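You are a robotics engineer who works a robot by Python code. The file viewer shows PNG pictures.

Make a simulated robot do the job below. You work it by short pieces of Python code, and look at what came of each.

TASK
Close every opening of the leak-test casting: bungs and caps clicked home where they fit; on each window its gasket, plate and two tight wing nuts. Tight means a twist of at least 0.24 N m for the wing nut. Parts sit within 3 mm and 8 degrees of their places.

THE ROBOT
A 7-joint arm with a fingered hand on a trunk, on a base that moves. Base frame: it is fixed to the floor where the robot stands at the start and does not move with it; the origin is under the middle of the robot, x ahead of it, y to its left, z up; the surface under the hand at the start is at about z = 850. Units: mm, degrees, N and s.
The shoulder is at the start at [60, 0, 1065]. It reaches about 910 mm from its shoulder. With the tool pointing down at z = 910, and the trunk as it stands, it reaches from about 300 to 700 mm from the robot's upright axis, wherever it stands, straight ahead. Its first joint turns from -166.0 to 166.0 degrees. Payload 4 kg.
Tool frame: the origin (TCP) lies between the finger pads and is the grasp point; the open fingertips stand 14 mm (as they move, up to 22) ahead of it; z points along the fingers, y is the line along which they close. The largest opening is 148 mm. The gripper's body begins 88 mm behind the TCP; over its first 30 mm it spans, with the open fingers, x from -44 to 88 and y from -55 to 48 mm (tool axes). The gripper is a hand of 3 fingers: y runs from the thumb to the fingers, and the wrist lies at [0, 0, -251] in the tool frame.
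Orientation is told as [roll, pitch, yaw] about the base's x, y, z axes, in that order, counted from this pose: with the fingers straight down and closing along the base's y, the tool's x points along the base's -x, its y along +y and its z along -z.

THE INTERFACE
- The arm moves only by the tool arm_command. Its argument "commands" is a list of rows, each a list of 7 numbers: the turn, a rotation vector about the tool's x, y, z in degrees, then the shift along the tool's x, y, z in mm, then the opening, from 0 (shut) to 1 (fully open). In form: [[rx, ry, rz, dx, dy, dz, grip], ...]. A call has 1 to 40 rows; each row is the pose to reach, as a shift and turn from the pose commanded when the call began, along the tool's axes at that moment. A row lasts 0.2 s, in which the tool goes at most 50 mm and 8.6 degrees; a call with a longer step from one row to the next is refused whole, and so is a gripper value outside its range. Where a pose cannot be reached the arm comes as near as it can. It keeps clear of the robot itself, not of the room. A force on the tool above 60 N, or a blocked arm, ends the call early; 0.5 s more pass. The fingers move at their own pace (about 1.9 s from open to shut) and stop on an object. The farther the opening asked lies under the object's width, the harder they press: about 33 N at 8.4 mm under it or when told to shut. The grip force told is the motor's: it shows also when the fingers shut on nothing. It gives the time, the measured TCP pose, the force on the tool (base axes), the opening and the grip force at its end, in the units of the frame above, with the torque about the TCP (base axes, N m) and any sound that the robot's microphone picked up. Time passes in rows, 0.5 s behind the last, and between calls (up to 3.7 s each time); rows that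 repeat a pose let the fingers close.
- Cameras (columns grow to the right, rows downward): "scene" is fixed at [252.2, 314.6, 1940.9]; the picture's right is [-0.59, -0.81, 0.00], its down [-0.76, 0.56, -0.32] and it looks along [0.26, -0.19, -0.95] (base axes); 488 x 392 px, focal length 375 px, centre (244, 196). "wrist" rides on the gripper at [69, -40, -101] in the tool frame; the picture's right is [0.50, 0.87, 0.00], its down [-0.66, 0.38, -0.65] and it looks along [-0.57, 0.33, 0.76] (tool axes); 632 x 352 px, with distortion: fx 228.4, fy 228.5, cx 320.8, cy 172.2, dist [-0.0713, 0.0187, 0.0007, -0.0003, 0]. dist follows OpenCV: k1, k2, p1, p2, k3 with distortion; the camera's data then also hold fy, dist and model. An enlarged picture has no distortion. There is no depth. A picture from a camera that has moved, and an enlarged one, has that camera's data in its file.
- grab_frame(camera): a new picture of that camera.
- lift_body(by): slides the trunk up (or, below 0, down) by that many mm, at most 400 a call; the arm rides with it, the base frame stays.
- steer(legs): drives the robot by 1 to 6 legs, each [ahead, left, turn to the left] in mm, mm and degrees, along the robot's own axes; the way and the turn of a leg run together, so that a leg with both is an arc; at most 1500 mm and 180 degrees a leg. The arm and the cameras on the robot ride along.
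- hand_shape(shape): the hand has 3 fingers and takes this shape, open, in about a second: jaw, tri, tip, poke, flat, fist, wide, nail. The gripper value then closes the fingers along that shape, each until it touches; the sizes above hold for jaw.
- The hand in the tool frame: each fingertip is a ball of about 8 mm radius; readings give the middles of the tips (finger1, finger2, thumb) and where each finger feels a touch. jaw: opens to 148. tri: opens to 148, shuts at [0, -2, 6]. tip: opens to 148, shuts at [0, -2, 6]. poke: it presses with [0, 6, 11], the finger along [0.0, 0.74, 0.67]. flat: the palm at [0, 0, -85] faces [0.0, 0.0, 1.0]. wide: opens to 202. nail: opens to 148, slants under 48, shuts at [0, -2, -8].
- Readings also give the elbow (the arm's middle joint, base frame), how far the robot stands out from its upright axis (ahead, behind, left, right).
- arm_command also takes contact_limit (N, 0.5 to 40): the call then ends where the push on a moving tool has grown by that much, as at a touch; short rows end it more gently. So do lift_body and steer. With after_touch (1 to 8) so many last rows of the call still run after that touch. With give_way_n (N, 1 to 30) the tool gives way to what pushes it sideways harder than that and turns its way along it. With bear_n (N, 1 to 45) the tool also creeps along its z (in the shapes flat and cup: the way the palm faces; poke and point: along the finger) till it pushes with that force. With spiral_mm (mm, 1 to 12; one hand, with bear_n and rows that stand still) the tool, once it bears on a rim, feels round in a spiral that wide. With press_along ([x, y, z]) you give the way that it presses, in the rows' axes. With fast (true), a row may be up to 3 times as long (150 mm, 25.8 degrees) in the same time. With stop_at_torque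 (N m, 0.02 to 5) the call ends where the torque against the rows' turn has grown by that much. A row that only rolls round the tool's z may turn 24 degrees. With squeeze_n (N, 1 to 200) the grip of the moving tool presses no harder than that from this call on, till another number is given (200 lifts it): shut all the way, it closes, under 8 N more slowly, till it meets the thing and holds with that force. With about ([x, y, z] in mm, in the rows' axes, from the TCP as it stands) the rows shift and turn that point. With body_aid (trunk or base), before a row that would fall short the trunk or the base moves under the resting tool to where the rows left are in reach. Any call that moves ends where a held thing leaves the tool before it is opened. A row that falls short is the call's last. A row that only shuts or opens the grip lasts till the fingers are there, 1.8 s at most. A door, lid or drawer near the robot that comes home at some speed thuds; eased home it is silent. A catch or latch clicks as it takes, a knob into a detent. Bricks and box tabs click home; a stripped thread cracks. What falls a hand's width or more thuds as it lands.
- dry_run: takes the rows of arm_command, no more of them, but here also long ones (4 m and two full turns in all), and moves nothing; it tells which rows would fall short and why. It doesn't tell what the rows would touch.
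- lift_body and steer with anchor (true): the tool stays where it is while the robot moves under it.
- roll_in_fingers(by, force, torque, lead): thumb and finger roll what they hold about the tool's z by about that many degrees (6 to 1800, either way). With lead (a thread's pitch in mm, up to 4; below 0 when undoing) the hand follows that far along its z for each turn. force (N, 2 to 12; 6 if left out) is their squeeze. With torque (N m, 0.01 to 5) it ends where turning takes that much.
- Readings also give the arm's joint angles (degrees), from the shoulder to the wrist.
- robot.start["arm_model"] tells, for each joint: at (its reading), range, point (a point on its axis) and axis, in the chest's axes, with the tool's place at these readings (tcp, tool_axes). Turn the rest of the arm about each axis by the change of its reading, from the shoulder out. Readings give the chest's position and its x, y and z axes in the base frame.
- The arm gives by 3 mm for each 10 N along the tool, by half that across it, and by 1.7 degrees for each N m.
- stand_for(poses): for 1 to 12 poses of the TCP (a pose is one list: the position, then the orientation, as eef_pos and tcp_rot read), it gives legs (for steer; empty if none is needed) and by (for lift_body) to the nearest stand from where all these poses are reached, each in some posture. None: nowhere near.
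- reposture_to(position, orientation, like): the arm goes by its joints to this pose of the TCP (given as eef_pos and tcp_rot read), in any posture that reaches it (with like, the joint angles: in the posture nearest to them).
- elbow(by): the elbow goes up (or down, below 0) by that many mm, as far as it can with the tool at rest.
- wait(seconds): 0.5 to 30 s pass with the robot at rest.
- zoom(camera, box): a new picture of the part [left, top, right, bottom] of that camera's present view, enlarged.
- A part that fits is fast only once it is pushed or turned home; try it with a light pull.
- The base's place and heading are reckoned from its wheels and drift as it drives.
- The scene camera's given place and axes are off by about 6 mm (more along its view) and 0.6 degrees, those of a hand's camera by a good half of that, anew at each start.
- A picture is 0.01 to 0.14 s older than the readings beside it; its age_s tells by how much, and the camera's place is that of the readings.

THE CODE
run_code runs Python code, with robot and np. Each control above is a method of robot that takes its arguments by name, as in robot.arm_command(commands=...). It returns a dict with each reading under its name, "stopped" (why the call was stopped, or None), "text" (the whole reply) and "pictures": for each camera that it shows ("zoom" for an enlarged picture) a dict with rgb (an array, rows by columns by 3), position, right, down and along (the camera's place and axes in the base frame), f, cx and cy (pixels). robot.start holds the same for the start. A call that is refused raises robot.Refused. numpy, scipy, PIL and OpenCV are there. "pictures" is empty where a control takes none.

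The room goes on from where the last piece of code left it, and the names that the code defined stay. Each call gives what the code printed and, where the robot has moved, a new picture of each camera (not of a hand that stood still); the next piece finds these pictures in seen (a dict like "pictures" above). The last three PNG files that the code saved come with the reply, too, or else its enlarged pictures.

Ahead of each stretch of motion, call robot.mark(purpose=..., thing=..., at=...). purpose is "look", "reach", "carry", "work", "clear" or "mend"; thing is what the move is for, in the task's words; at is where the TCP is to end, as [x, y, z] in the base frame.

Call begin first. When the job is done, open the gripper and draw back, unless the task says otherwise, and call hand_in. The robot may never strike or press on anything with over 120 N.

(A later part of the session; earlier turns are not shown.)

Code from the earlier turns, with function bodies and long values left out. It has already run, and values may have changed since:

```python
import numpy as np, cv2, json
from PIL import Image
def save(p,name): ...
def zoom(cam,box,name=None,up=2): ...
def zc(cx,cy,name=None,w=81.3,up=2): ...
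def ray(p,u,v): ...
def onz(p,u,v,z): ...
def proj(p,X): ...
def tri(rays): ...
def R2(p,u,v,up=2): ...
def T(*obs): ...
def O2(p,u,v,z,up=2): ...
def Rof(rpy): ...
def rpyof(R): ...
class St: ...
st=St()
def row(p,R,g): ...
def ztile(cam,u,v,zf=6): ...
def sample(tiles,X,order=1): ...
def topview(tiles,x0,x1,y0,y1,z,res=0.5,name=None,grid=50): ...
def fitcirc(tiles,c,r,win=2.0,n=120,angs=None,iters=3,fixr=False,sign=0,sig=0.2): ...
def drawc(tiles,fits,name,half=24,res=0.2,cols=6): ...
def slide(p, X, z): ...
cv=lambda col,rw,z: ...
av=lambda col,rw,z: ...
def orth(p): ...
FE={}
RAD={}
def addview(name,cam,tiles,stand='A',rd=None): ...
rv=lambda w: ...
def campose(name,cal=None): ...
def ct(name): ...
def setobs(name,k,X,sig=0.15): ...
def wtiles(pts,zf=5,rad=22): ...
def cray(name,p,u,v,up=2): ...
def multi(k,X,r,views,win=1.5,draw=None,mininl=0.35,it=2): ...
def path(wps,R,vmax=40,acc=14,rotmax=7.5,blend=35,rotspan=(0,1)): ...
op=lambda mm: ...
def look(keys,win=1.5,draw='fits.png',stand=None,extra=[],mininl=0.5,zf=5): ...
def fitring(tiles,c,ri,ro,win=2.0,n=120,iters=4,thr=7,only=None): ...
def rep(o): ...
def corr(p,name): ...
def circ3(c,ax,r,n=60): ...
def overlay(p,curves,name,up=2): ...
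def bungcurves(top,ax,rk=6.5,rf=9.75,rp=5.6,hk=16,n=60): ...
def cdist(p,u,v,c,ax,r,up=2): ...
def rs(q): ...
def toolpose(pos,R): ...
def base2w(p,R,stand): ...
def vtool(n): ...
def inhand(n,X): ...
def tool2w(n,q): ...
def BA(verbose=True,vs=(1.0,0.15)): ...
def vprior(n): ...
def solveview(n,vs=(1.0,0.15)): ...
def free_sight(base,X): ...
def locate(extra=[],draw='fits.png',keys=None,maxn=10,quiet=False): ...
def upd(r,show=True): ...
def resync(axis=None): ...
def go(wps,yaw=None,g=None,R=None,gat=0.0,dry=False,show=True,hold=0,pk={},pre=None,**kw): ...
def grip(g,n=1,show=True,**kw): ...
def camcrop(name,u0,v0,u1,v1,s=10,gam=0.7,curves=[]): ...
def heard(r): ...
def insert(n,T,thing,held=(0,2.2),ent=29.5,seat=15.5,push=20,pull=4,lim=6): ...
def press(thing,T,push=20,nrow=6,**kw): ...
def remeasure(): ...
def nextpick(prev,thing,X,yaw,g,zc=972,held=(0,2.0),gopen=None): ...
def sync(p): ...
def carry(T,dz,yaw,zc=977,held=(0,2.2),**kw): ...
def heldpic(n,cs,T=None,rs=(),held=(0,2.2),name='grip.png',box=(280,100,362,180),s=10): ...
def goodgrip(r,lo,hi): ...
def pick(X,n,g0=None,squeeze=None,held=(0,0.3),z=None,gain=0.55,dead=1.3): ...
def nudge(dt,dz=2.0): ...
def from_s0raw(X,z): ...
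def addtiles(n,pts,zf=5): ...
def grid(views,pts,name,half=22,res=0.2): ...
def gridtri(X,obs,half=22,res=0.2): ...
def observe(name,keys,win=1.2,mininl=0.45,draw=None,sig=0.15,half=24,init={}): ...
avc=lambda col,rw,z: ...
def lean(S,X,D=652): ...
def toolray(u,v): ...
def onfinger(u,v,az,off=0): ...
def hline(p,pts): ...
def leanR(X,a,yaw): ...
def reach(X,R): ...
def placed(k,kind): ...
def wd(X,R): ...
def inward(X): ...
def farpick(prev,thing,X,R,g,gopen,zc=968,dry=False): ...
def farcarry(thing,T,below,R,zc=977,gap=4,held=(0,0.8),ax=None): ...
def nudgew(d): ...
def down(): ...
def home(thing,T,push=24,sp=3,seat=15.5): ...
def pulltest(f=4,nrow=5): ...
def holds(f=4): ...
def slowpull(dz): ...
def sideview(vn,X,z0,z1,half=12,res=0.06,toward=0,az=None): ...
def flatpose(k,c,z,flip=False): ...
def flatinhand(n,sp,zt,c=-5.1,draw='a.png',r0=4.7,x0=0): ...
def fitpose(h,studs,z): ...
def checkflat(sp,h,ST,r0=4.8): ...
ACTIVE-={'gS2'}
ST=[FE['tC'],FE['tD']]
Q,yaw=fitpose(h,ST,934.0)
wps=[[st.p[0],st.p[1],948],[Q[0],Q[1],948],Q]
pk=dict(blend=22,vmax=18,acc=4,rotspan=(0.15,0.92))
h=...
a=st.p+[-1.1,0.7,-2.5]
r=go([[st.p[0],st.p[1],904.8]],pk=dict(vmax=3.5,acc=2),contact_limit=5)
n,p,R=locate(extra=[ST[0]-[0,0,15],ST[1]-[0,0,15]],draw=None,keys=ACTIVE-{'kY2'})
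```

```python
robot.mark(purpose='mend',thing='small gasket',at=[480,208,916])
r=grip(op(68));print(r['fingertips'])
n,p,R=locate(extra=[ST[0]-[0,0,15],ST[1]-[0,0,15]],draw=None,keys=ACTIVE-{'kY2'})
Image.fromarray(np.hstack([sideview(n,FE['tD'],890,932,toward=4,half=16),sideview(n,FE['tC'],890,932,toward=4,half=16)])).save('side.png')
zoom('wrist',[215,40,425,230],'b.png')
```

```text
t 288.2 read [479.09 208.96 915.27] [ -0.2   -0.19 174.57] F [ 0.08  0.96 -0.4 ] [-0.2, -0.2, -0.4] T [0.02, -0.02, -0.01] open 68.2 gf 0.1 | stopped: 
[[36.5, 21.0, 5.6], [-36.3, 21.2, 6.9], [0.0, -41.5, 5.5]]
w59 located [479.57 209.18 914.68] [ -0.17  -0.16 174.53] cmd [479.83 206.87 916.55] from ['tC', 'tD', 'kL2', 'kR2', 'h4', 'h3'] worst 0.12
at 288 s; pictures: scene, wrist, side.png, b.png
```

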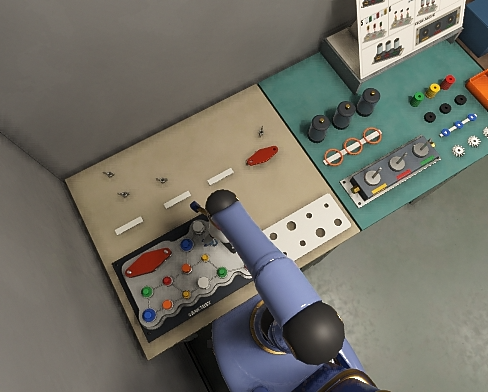

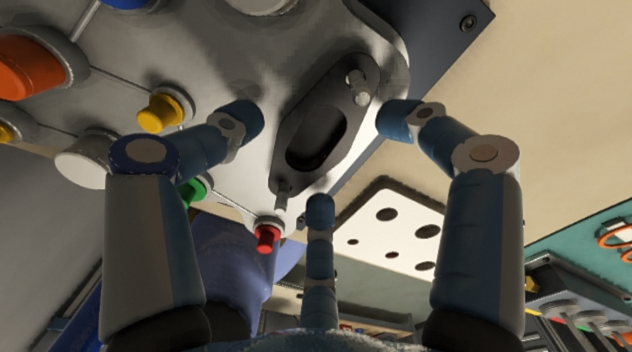

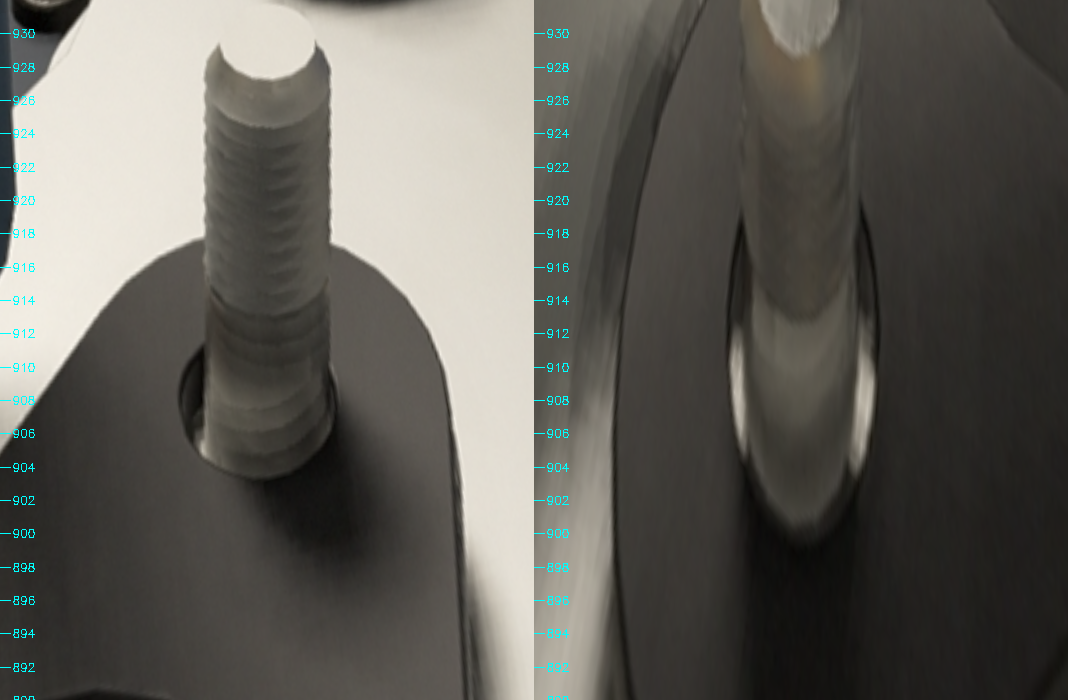

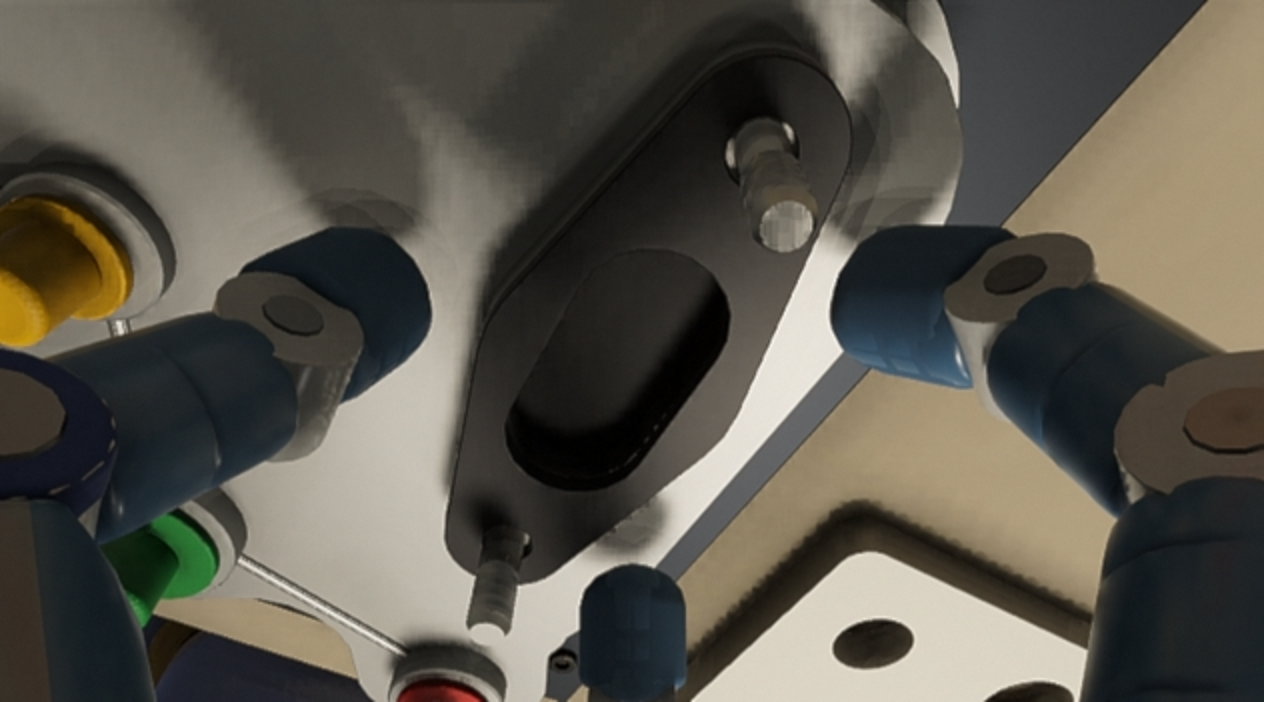

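```python
ACTIVE-={'pS1','pS2'}
st.p=p.copy();st.R=R.copy()
Q,yaw=flatpose('pS',-6.2,868.0);print(Q,yaw)
robot.mark(purpose='reach',thing='small plate',at=[float(v) for v in Q])
r=go([[st.p[0],st.p[1],965],[Q[0],Q[1],950],Q],yaw=yaw,g=op(68),pk=dict(blend=32,vmax=40,acc=11,rotspan=(0.1,0.88)))
n,p,R=locate(extra=[FE['pS1'],FE['pS2']],draw=None,keys=['pS1','pS2'])
Hs=flatinhand(n,84,p[2]-869.3,c=inhand(n,(FE['pS1']+FE['pS2'])/2)[1],x0=inhand(n,(FE['pS1']+FE['pS2'])/2)[0],r0=4.8)
```

```text
[638.34 -31.32 868.  ] -96.90889567985934
t 292.3 read [639.49 -36.21 870.81] [  0.11  -0.   -97.03] F [0.1 0.3 0.6] [0.1, 0.3, 0.6] T [0.04, 0.0, -0.03] open 68.9 gf 0.1 | stopped: 
w60 located [638.99 -35.64 869.86] [  0.14  -0.02 -96.98] cmd [638.34 -31.32 868.  ] from ['pS2', 'pS1'] worst 0.04
holes in hand [array([46.1 , -7.35,  0.67]), array([-37.9 ,  -7.28,   0.67])] raw [array([46.13, -7.38,  0.56]), array([-37.79,  -7.31,   0.56])] r [np.float64(4.99), np.float64(4.8)]
at 292 s; pictures: scene, wrist, a.png
```

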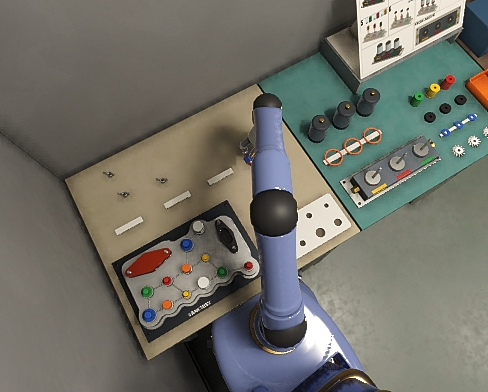

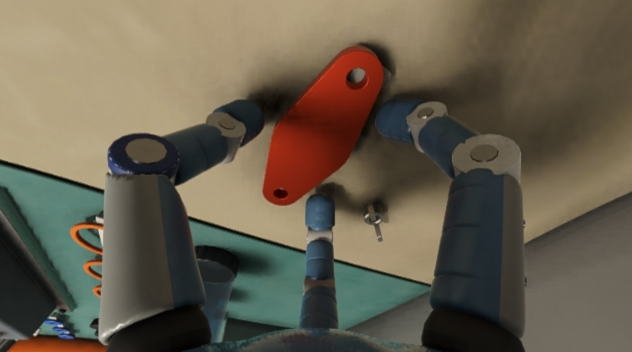

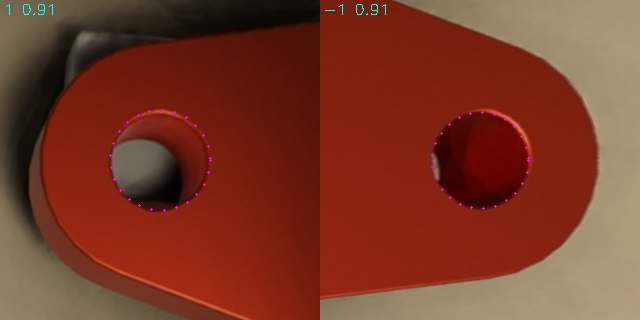

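```python
d=(Q-[0,0,0.6]-p)*0.75
st.p=st.p+0.55*(p-st.p)
r=go([st.p+d],g=op(63))
n,p,R=locate(extra=[FE['pS1'],FE['pS2']],draw=None,keys=['pS1','pS2'])
c_=inhand(n,(FE['pS1']+FE['pS2'])/2);print(c_)
if abs(c_[0])<1.8 and abs(c_[1]+6.2)<2 and p[2]<868.8:
    r=grip(op(44),squeeze_n=11)
    n,p,R=locate(extra=[FE['pS1'],FE['pS2']],draw=None,keys=['h1'])
    Hs=flatinhand(n,84,c_[2],c=c_[1],x0=c_[0],r0=4.8)
    if goodgrip(r,45,56):
        h=[inhand(n,x)+[0,-1.3,0] for x in Hs];zt=(h[0][2]+h[1][2])/2
        Q,yaw=fitpose(h,ST,926.4+3+8.7+zt);print(Q,yaw)
        robot.mark(purpose='carry',thing='small plate',at=[float(Q[0]),float(Q[1]),911])
        r=go([[st.p[0],st.p[1],952],[Q[0],Q[1],952],Q],yaw=yaw,pk=dict(blend=22,vmax=24,acc=5,rotspan=(0.12,0.92)))
        if not r['stopped']:
            n,p,R,h,E=checkflat(84,h,ST)
            grid([n],{'tC':ST[0],'tD':ST[1]},'b.png',half=16,res=0.1)
```

```text
t 293.1 read [637.79 -31.61 868.51] [  0.11  -0.   -97.03] F [ 0.5 -0.7  0.5] [0.5, -0.7, 0.5] T [-0.01, 0.01, 0.01] open 61.7 gf 0.0 | stopped: 
w61 located [637.89 -31.83 867.58] [  0.19  -0.03 -97.02] cmd [638.21 -30.46 867.18] from ['pS1', 'pS2'] worst 0.05
[ 0.55 -5.81 -1.76]
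t 294.4 read [638.09 -31.81 868.41] [  0.11  -0.   -97.03] F [ 0.27 -0.21  0.15] [0.9, -0.3, -0.4] T [0.0, 0.0, 0.03] open 47.2 gf 10.6 | stopped: 
    {'touch': [[22.1, 11.2, 5.2], [-20.9, 11.2, 6.4], [0.8, -28.4, 5.7]]}
w62 located [638.02 -32.42 867.91] [  0.2   -0.04 -97.09] cmd [638.21 -30.46 867.18] from [] worst 0.00
holes in hand [array([41.88, -5.92, -2.12]), array([-42.12,  -6.64,  -2.12])] raw [array([41.78, -5.81, -1.76]), array([-42.52,  -6.53,  -1.77])] r [np.float64(5.08), np.float64(4.83)]
grip ok [[22.3, 15.7, 4.5], [-22.1, 16.2, 5.1], [0.9, -32.8, 5.8]]
[480.93 206.17 935.98] -185.3213880193619
t 299.0 read [481.08 206.96 937.67] [  0.    -0.09 174.67] F [-0.3  0.2 -1.5] [-0.3, 0.2, -1.5] T [-0.05, -0.02, 0.0] open 48.0 gf 10.9 | stopped: 
    {'touch': [[22.1, 8.4, 4.7], [-21.5, 8.6, 5.5], [-1.1, -29.8, 6.3]]}
w63 located [481.27 207.13 936.66] [  0.06  -0.12 174.65] cmd [480.93 206.17 935.98] from ['kS2', 'kL2', 'h4', 'h3'] worst 0.04
holes in hand [array([40.99, -8.94, -1.33]), array([-43.  ,  -7.47,  -1.33])] raw [array([41.21, -9.17, -2.12]), array([-42.11,  -7.71,  -2.12])] r [np.float64(4.96), np.float64(4.82)]
hole - stud [array([-0.35,  2.73, 11.51]), array([-0.6 ,  0.6 , 11.69])]
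at 299 s; pictures: scene, wrist, a.png, b.png
```

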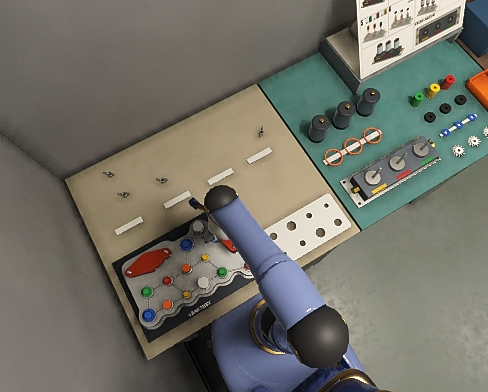

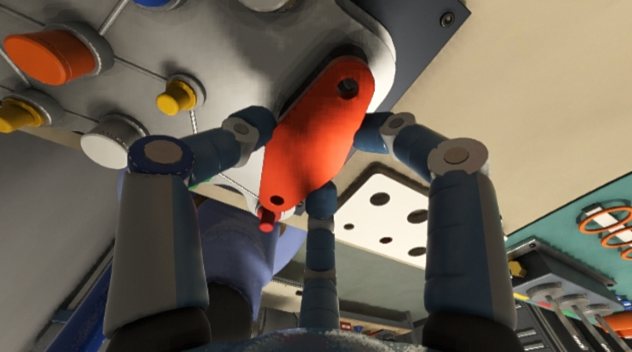

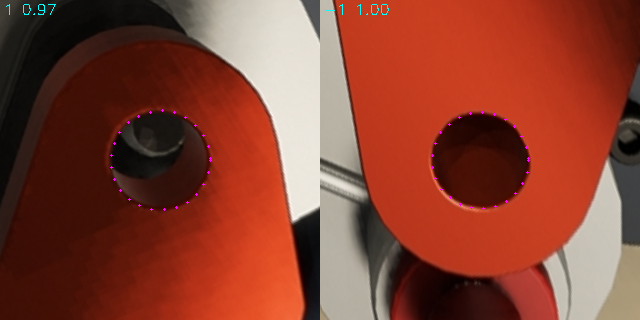

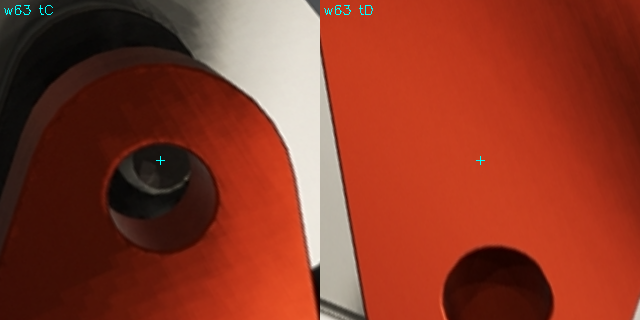

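```python
def correct(E,n,dz,gain=0.9):
    e=(E[0]+E[1])/2;C=(ST[0]+ST[1])/2+e;u=(ST[0]-ST[1]);L=np.linalg.norm(u);u/=L
    ang=np.degrees(np.cross(u,E[0]-E[1])[2]/L);Rz=rv(np.array([0,0,-ang*gain]))
    p,R=vtool(n);pn=C+Rz@(p-C)-e*gain;d=pn-p;d[2]=dz
    st.p=st.p+0.4*(p-st.p);Rn=Rz@st.R
    r=robot.arm_command(commands=[row(st.p+d,Rn,st.g)]);st.p=st.p+d;st.R=Rn;upd(r,False);print('turn',round(-ang,2),'shift',d)
correct(E,n,-1.2)
n,p,R,h,E=checkflat(84,h,ST)
if max(np.linalg.norm(e[:2]) for e in E)<1.0:
    st.p=st.p+0.5*(p-st.p);e=(E[0]+E[1])/2*0.7;e[2]=0
    r=go([st.p-e+[0,0,-2],[st.p[0]-e[0],st.p[1]-e[1],910.5]],pk=dict(vmax=3.5,acc=2,blend=1),contact_limit=3.5)
    zoom('wrist',[215,40,425,230],'b.png')
```

```text
turn -1.46 shift [ 0.24 -1.5  -1.2 ]
w64 located [481.69 205.58 934.99] [  0.08  -0.1  173.16] cmd [481.31 205.05 935.05] from ['kS2', 'kL2', 'h4', 'h3', 'kR2'] worst 0.13
holes in hand [array([40.97, -8.94, -1.32]), array([-43.01,  -7.47,  -1.32])] raw [array([40.97, -8.95, -1.33]), array([-43.01,  -7.47,  -1.33])] r [np.float64(4.99), np.float64(4.86)]
hole - stud [array([0.17, 0.1 , 9.85]), array([0.11, 0.14, 9.99])]
t 301.7 read [482.19 204.36 912.47] [  0.    -0.09 173.17] F [-0.5  0.   0.6] [-0.5, 0.0, 0.6] T [0.05, -0.01, 0.02] open 48.2 gf 10.9 | stopped: 
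    {'touch': [[21.8, 8.1, 5.0], [-22.4, 9.4, 4.6], [-1.3, -30.1, 6.5]]}
at 302 s; pictures: scene, wrist, a.png, b.png
```

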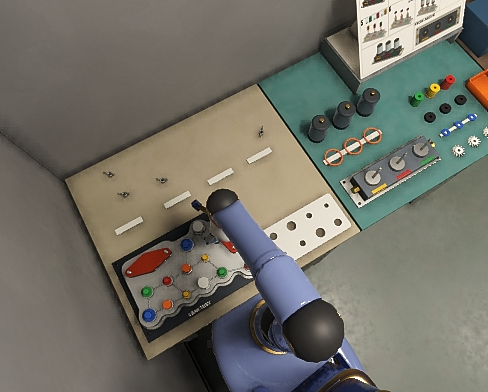

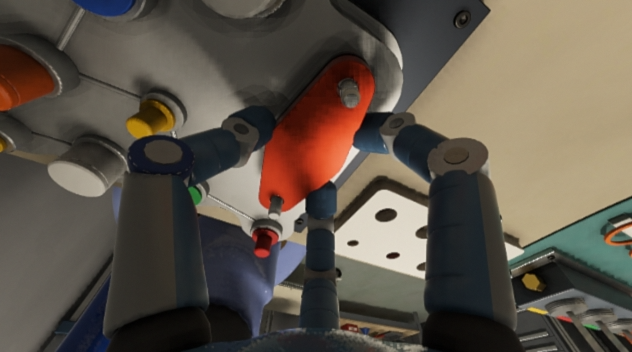

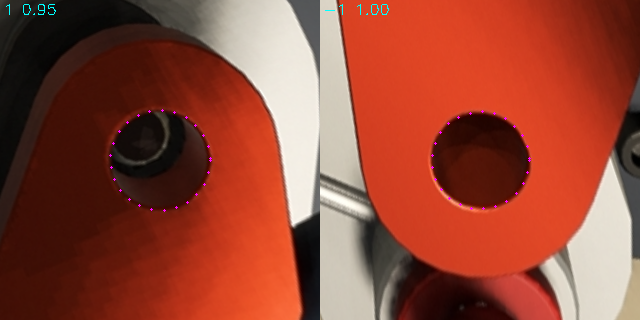

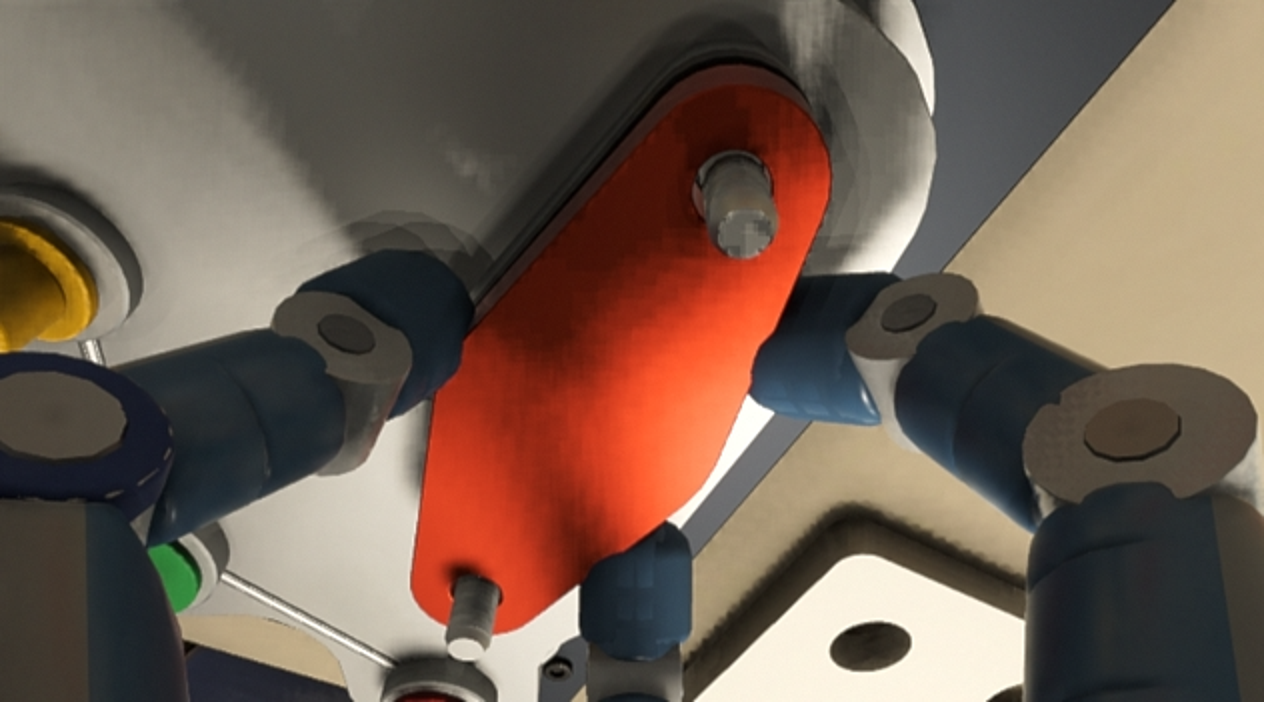

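```python
n,p,R=locate(extra=[ST[0]-[0,0,12],ST[1]-[0,0,12]],draw=None,keys=ACTIVE-{'kY2'})
Image.fromarray(np.hstack([sideview(n,FE['tD'],895,932,toward=4,half=16),sideview(n,FE['tC'],895,932,toward=4,half=16)])).save('side.png')
for k in('nA','nB','nC','nD'):
    X=slide(ct('s0')[0],FE[k],864);f=fitcirc(ct('s0'),X,4.6,win=1.0,sign=1);print(k,f);FE[k]=f['c'];RAD[k]=4.6
pts={k:FE[k] for k in('nA','nB','nC','nD')}
grid(['s0','w24'],pts,'a.png',half=26,res=0.14)
grid(['w28','w23','w35'],{k:pts[k] for k in('nB','nD')},'b.png',half=30,res=0.14)
```

```text
w65 located [481.2  205.4  911.83] [  0.06  -0.2  173.15] cmd [481.4  205.23 910.5 ] from ['tC', 'tD', 'kL2', 'h4', 'h3', 'kR2'] worst 0.17
nA {'c': array([863.25, 389.03, 864.  ]), 'r': np.float64(4.378288234695296), 'inl': np.float64(0.7666666666666667), 'rms': 0.09958299466207413}
nB {'c': array([778.61, 385.25, 864.  ]), 'r': np.float64(4.478183384597655), 'inl': np.float64(0.7666666666666667), 'rms': 0.11040339809487673}
nC {'c': array([749.53, 267.23, 864.  ]), 'r': np.float64(4.458107929542908), 'inl': np.float64(0.6583333333333333), 'rms': 0.09491335901216978}
nD {'c': array([701.81, -77.61, 864.  ]), 'r': np.float64(4.60171245682288), 'inl': np.float64(0.6916666666666667), 'rms': 0.11287336230326073}
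at 302 s; pictures: side.png, a.png, b.png
```

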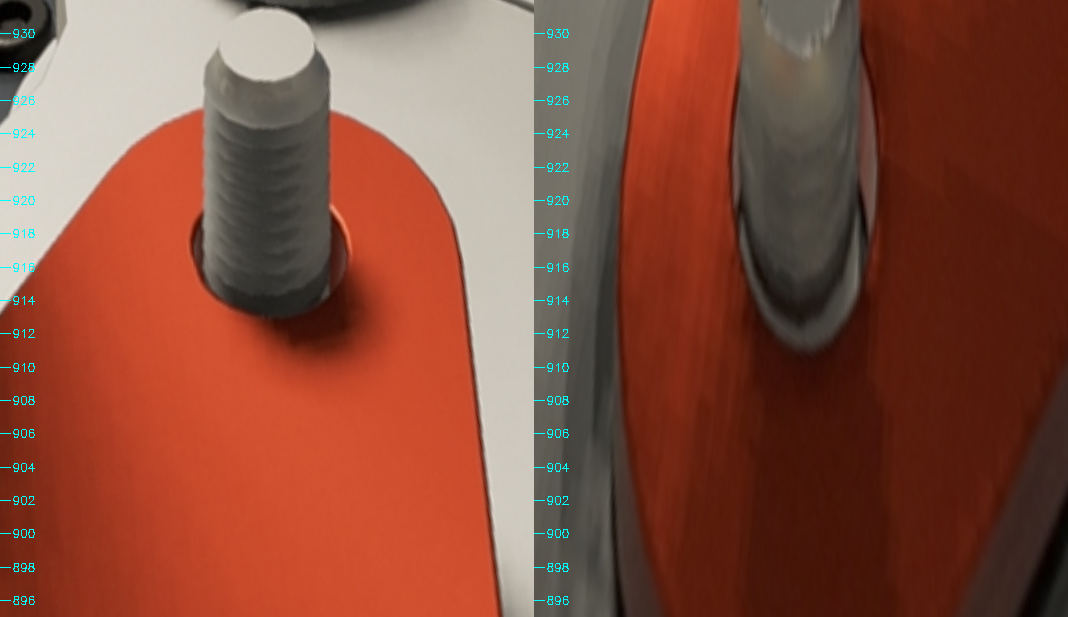

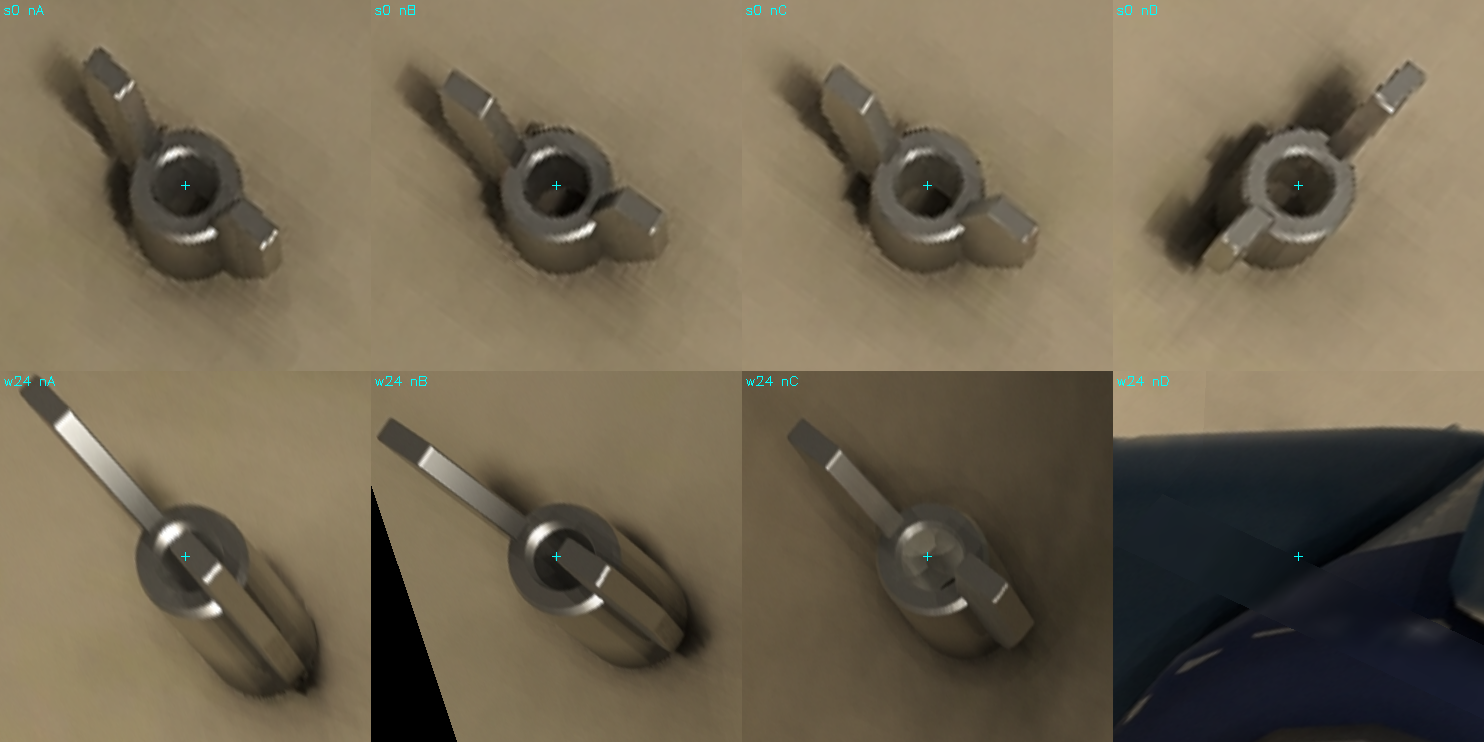

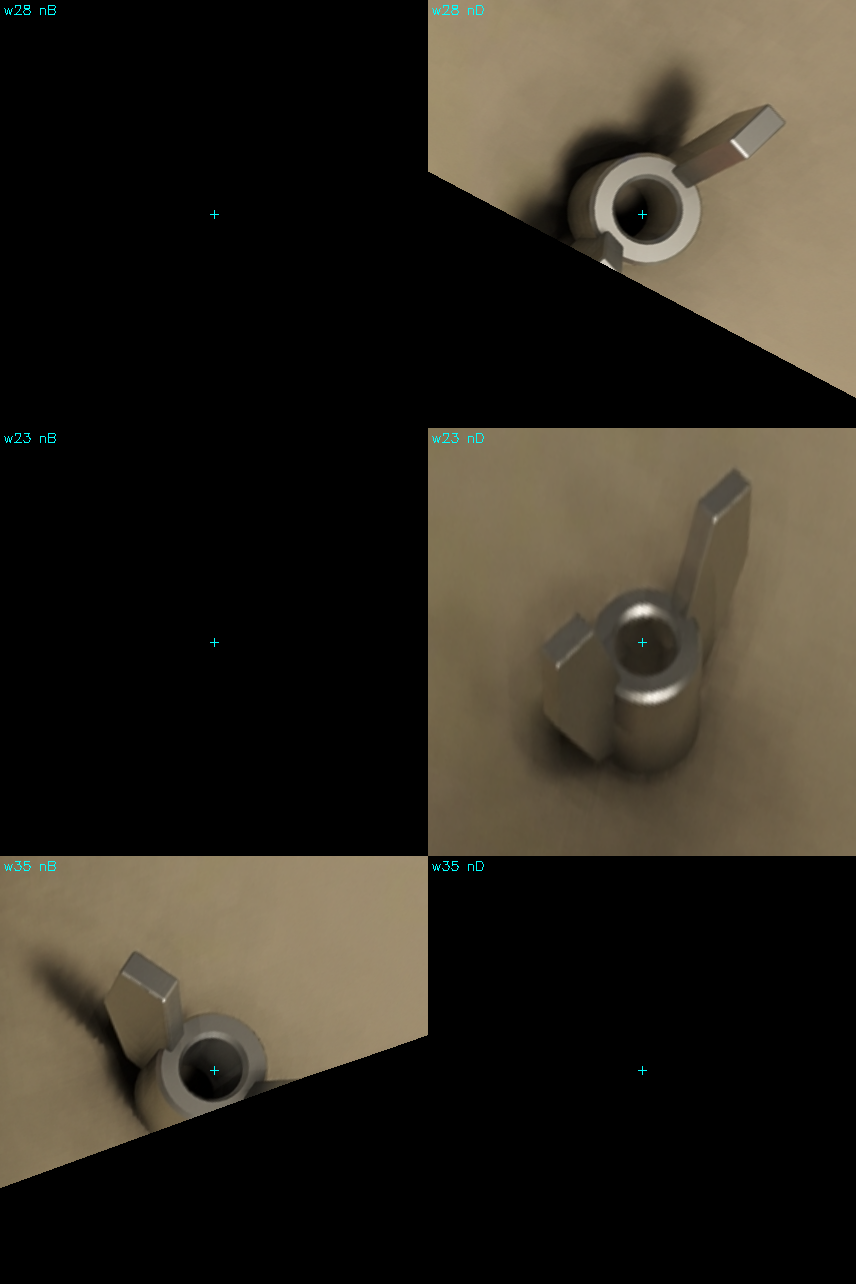

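```python
NUT={'nA':(np.array([862.8,388.2,864.]),43.5),'nB':(np.array([778.7,384.6,864.]),55.3),'nC':(np.array([749.5,266.6,864.]),50.8),'nD':(np.array([701.6,-78.2,864.]),-47.)}
for k in NUT: FE[k]=NUT[k][0]
robot.mark(purpose='clear',thing='small plate',at=[float(st.p[0]),float(st.p[1]),960]);grip(op(62),show=False)
X,az=NUT['nD'];yaw=az;Q=X-Rof([0,0,yaw])@np.array([0,-0.5,0]);Q[2]=869.5
wps=[[st.p[0],st.p[1],965],[Q[0],Q[1],945],Q];pk=dict(blend=32,vmax=40,acc=11,rotspan=(0.08,0.9))
print(go(wps,yaw=yaw,g=op(46),pk=pk,dry=True))
robot.mark(purpose='reach',thing='wing nut',at=[float(Q[0]),float(Q[1]),865.3])
r=go(wps,yaw=yaw,g=op(46),gat=0.2,pk=pk)
def hubfit(n,X,draw='a.png'):
    tl=ct(n);best=None
    for dx,dy in[(0,0),(1.5,0),(-1.5,0),(0,1.5),(0,-1.5)]:
        f=fitring(tl,np.array(X)+[dx,dy,0],4.75,7.35,win=1.2,thr=3)
        if f and abs(f['r']-7.35)<0.5 and abs(f['ri']-4.75)<0.6 and(best is None or f['inl']>best['inl']): best=f
    if best and draw: drawc(tl,{'hub':best},draw,half=22,res=0.08,cols=1)
    return best
n,p,R=locate(extra=[X],draw=None,keys=['h1'])
f=hubfit(n,X);print(f,inhand(n,f['c']) if f else None,inhand(n,X))
```

```text
('every row is in reach\nfingertips at the last pose, as now bent (base frame): [[690.0, -45.0, 865.0], [735.0, -94.0, 865.0], [670.0, -109.0, 865.0]]', 27)
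t 309.1 read [699.77 -81.34 869.53] [ -0.19  -0.21 -47.33] F [-0.3  0.1  0.7] [-0.3, 0.1, 0.7] T [-0.02, 0.0, 0.01] open 46.7 gf 0.1 | stopped: 
w66 located [700.62 -80.98 869.63] [ -0.16  -0.23 -47.29] cmd [701.97 -77.86 869.5 ] from [] worst 0.00
{'c': array([702.66, -78.79, 864.  ]), 'r': np.float64(7.27131519784862), 'ri': np.float64(4.906899630340529), 'inl': np.float64(0.6958333333333333)} [0.25 3.   5.62] [1.4  2.62 5.62]
at 309 s; pictures: scene, wrist, a.png
```

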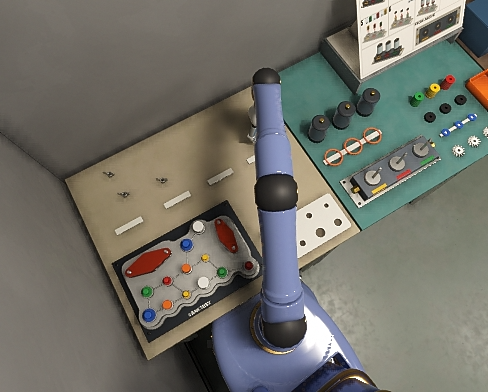

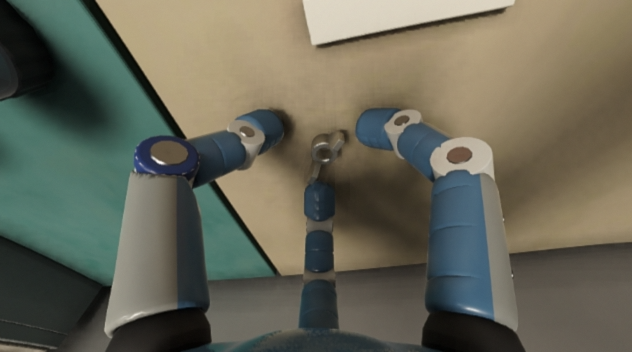

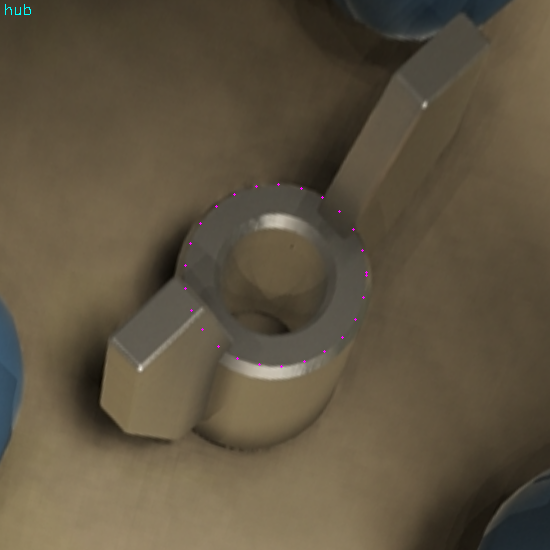

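```python
def settle_on_table(n,X,g,gain=0.8,zmin=863.3):
    p,R=vtool(n);d=np.array(X)-(p+R@np.array([0,-0.3,0]));d[2]=0
    st.p=st.p+0.35*(p-st.p);d*=gain
    return go([st.p+d+[0,0,-1.5],[st.p[0]+d[0],st.p[1]+d[1],zmin]],g=g,contact_limit=2.2,pk=dict(vmax=2.0,acc=2.0,blend=0.5))
r=settle_on_table(n,f['c'],op(34))
n,p,R=locate(extra=[X],draw=None,keys=['h1'])
f=hubfit(n,slide(ct(n)[0],X,p[2]-1.3));c_=inhand(n,f['c']);print(f,c_)
if np.hypot(c_[0],c_[1]+0.3)<2.2:
    r=grip(op(8),squeeze_n=9);print(r['fingertips'])
    n,p,R=locate(extra=[X],draw=None,keys=['h1'])
    f=hubfit(n,tool2w(n,[0,0,1.3]));print(f,inhand(n,f['c']) if f else None)
    Image.fromarray(camcrop(n,275,105,375,195,s=9)).save('b.png')
```

```text
t 310.6 read [702.27 -77.74 865.03] [ -0.29  -0.21 -47.33] F [ 0.  -0.9  1.4] [0.0, -0.9, 1.4] T [-0.05, 0.02, -0.01] open 32.9 gf 0.0 | stopped: 
    {'touch': [[17.6, 12.8, 14.6], None, [1.9, -26.0, 15.1]]}
w67 located [703.12 -77.75 865.2 ] [ -0.27  -0.24 -47.28] cmd [703.3  -77.04 863.3 ] from [] worst 0.00
{'c': array([701.97, -78.57, 863.9 ]), 'r': np.float64(7.374816742221562), 'ri': np.float64(4.979691398757741), 'inl': np.float64(0.6416666666666667)} [ 0.19 -1.39  1.31]
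t 311.3 read [702.07 -78.04 864.53] [ -0.29  -0.21 -47.33] F [ 0.09 -0.04  0.75] [0.3, 0.4, -0.5] T [0.0, -0.02, 0.03] open 19.2 gf 9.3 | stopped: 
    {'touch': [[9.3, 1.7, 4.0], [-9.0, 3.1, 4.3], [0.5, -8.7, 4.0]]}
[[12.1, 6.8, 4.0], [-11.3, 7.6, 4.3], [-0.3, -14.8, 5.4]]
w68 located [702.95 -78.08 864.68] [ -0.27  -0.22 -47.29] cmd [703.3  -77.04 863.3 ] from [] worst 0.00
{'c': array([702.91, -79.19, 863.38]), 'r': np.float64(7.473871621591683), 'ri': np.float64(5.0529735998875385), 'inl': np.float64(0.4875)} [-0.78 -0.78  1.31]
at 311 s; pictures: scene, wrist, a.png, b.png
```

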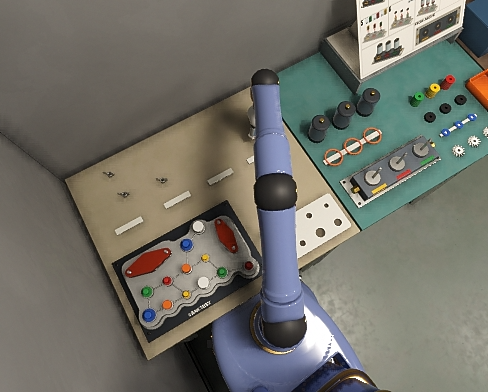

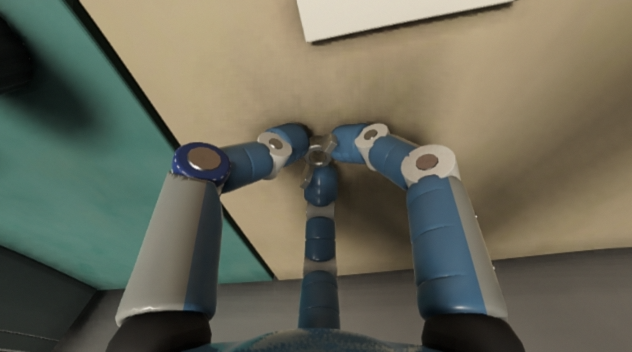

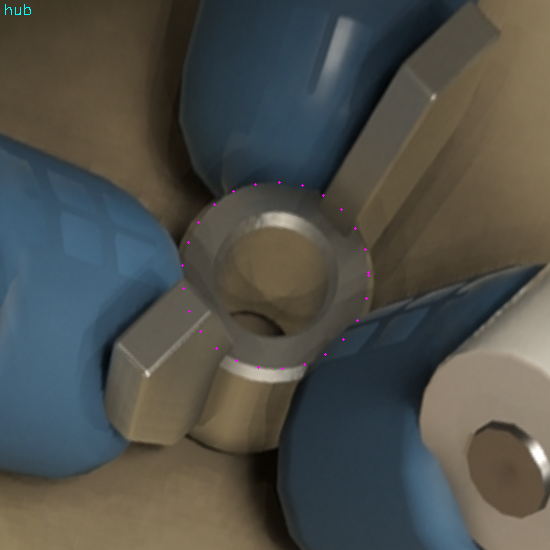

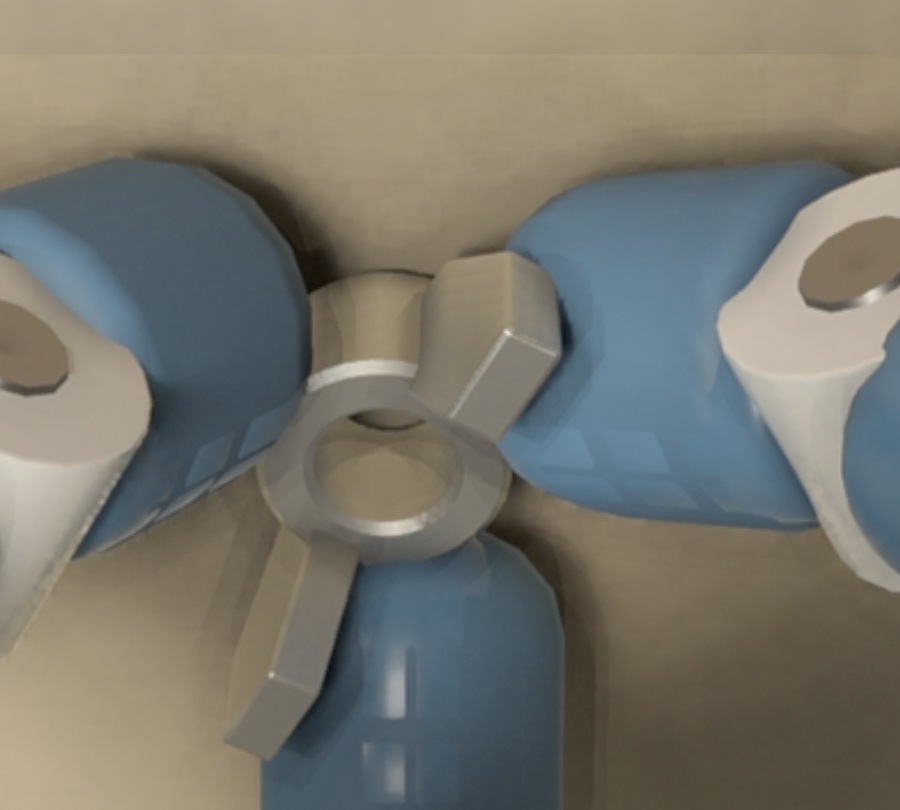

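```python
def nutcarry(T,yaw,held=(-0.3,-1.0),zc=958,pre=[],R=None):
    R=Rof([0,0,yaw]) if R is None else R
    Q=np.array(T)-R@np.array([held[0],held[1],12.4])+[0,0,2.8]
    wps=(pre or [[st.p[0],st.p[1],zc]])+[[Q[0],Q[1],zc],Q];pk=dict(blend=25,vmax=30,acc=7,rotspan=(0.1,0.92))
    print(go(wps,R=R,pk=pk,dry=True)[0].split('\n')[0])
    robot.mark(purpose='carry',thing='wing nut',at=[float(Q[0]),float(Q[1]),937])
    return go(wps,R=R,pk=pk)
def nutcheck(k,zt=0.7,c0=(0,-0.8)):
    T=FE[k]
    n,p,R=locate(extra=[st.p-[0,0,3],T-[0,0,6]],draw=None,keys=ACTIVE-{'kY2',k})
    f=hubfit(n,tool2w(n,[c0[0],c0[1],zt]))
    if f is None: print('no hub');return n,p,R,None
    c=f['c'];print('hub top in hand',inhand(n,c),'r',round(f['r'],2),'hub - stud',c-T)
    im=camcrop(n,280,100,370,190,s=9,curves=[circ3(c-[0,0,11.7],[0,0,1],7.6,50),circ3(T,[0,0,1],3,20),circ3(T-[0,0,13.2],[0,0,1],3.9,24)]);Image.fromarray(im).save('b.png')
    return n,p,R,c
r=nutcarry(FE['tC'],50)
print(r['joint angles'],r.get("joints allow a turn about the tool's z of"))
if not r['stopped']: n,p,R,c=nutcheck('tC')
```

```text
every row is in reach
t 315.8 read [522.48 210.94 943.08] [-0.21  0.29 49.67] F [-0.3  0.6 -0.5] [-0.3, 0.6, -0.5] T [0.01, -0.01, -0.01] open 17.3 gf 9.0 | stopped: 
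    {'touch': [[7.4, 1.8, 4.2], [-9.2, 2.7, 4.1], [-2.2, -10.6, 4.9]]}
[18.4, -4.7, 14.0, 120.9, 1.0, 63.6, -144.8] [320.0, -20.0]
w69 located [522.1  211.42 941.58] [-0.24  0.19 49.67] cmd [522.31 209.89 941.58] from ['tD', 'kR2', 'kG2', 'kR1', 'kS2', 'kB2', 'kG1'] worst 0.21
hub top in hand [-1.3  -1.72  0.7 ] r 7.31 hub - stud [ 0.98  1.81 14.5 ]
at 316 s; pictures: scene, wrist, a.png, b.png
```

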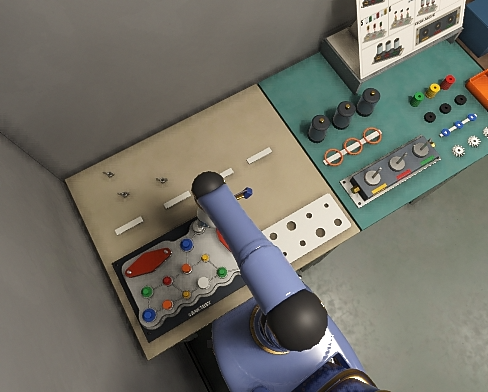

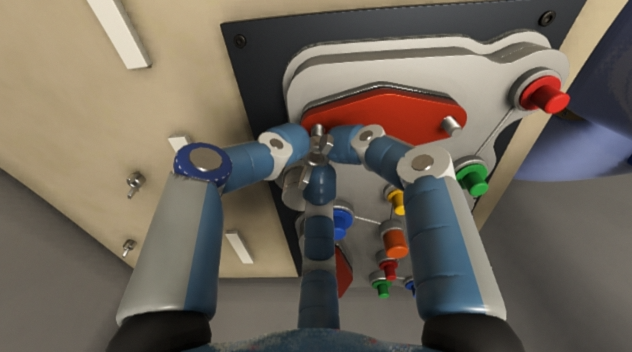

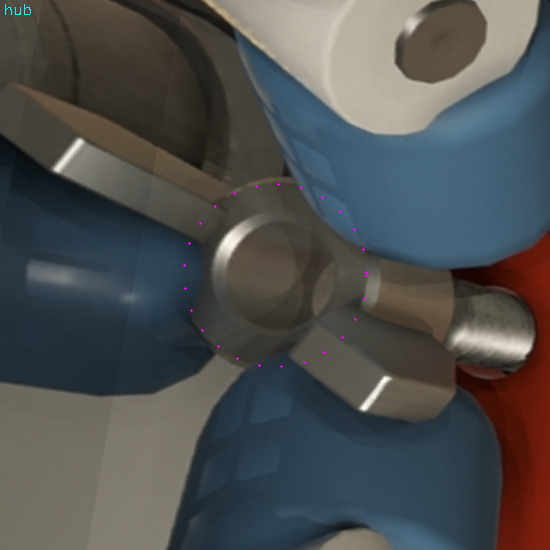

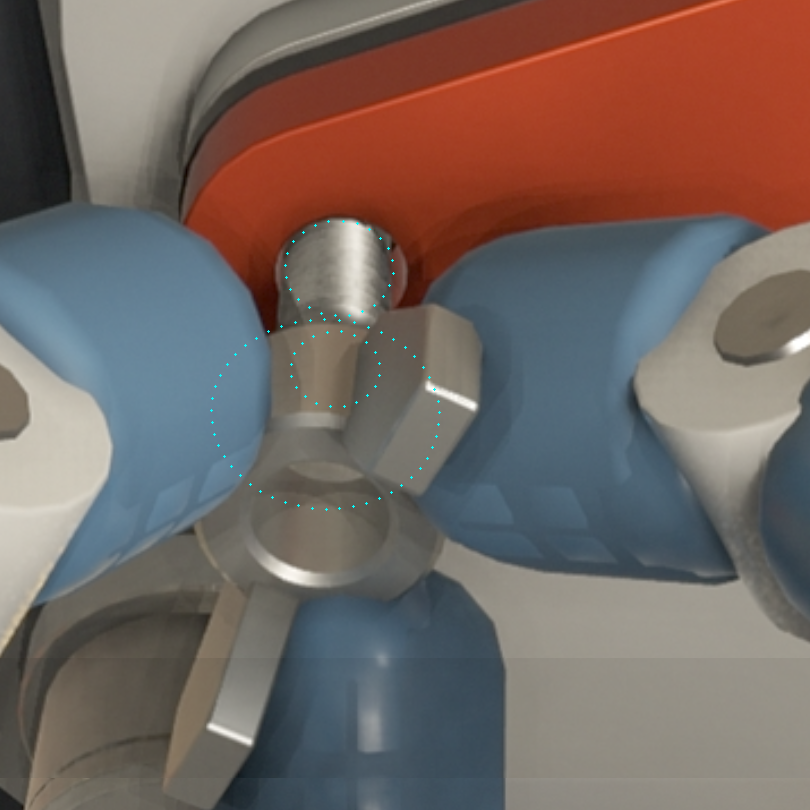

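```python
T_=FE['tC']
e=c-T_;st.p=st.p+0.4*(p-st.p)
nudgew([-e[0]*0.85,-e[1]*0.85,-1.2])
n,p,R,c=nutcheck('tC',c0=(-1.2,-1.6))
e=c-T_
if np.linalg.norm(e[:2])<1.0:
    a=st.p+[-e[0]*0.6,-e[1]*0.6,-1.5]
    r=go([a,[a[0],a[1],st.p[2]-8]],pk=dict(vmax=1.3,acc=1.3,blend=0.3),contact_limit=2.5)
    n,p,R,c=nutcheck('tC',c0=(-1.2,-1.6))
```

```text
w70 located [520.93 209.75 940.28] [-0.29  0.19 49.59] cmd [521.39 208.97 940.38] from ['tD', 'kR2', 'kG2', 'kB2', 'kG1'] worst 0.15
hub top in hand [-1.31 -1.68  0.7 ] r 7.32 hub - stud [-0.21  0.18 13.2 ]
t 317.9 read [521.38 207.84 933.58] [-0.21  0.29 49.67] F [ 1.1  1.  -0.1] [1.1, 1.0, -0.1] T [0.02, -0.01, 0.0] open 17.1 gf 8.8 | stopped: 
    {'touch': [[7.5, 2.2, 3.3], [-9.3, 3.1, 4.3], [-2.2, -10.3, 4.7]]}
w71 located [521.77 208.92 933.31] [-0.23  0.18 49.7 ] cmd [521.51 208.86 932.38] from ['tD', 'kR2', 'kG2', 'kR1', 'kB2', 'kS2'] worst 0.25
hub top in hand [-1.35 -1.42  0.7 ] r 7.31 hub - stud [ 0.46 -0.45  6.22]
at 318 s; pictures: scene, wrist, a.png, b.png
```

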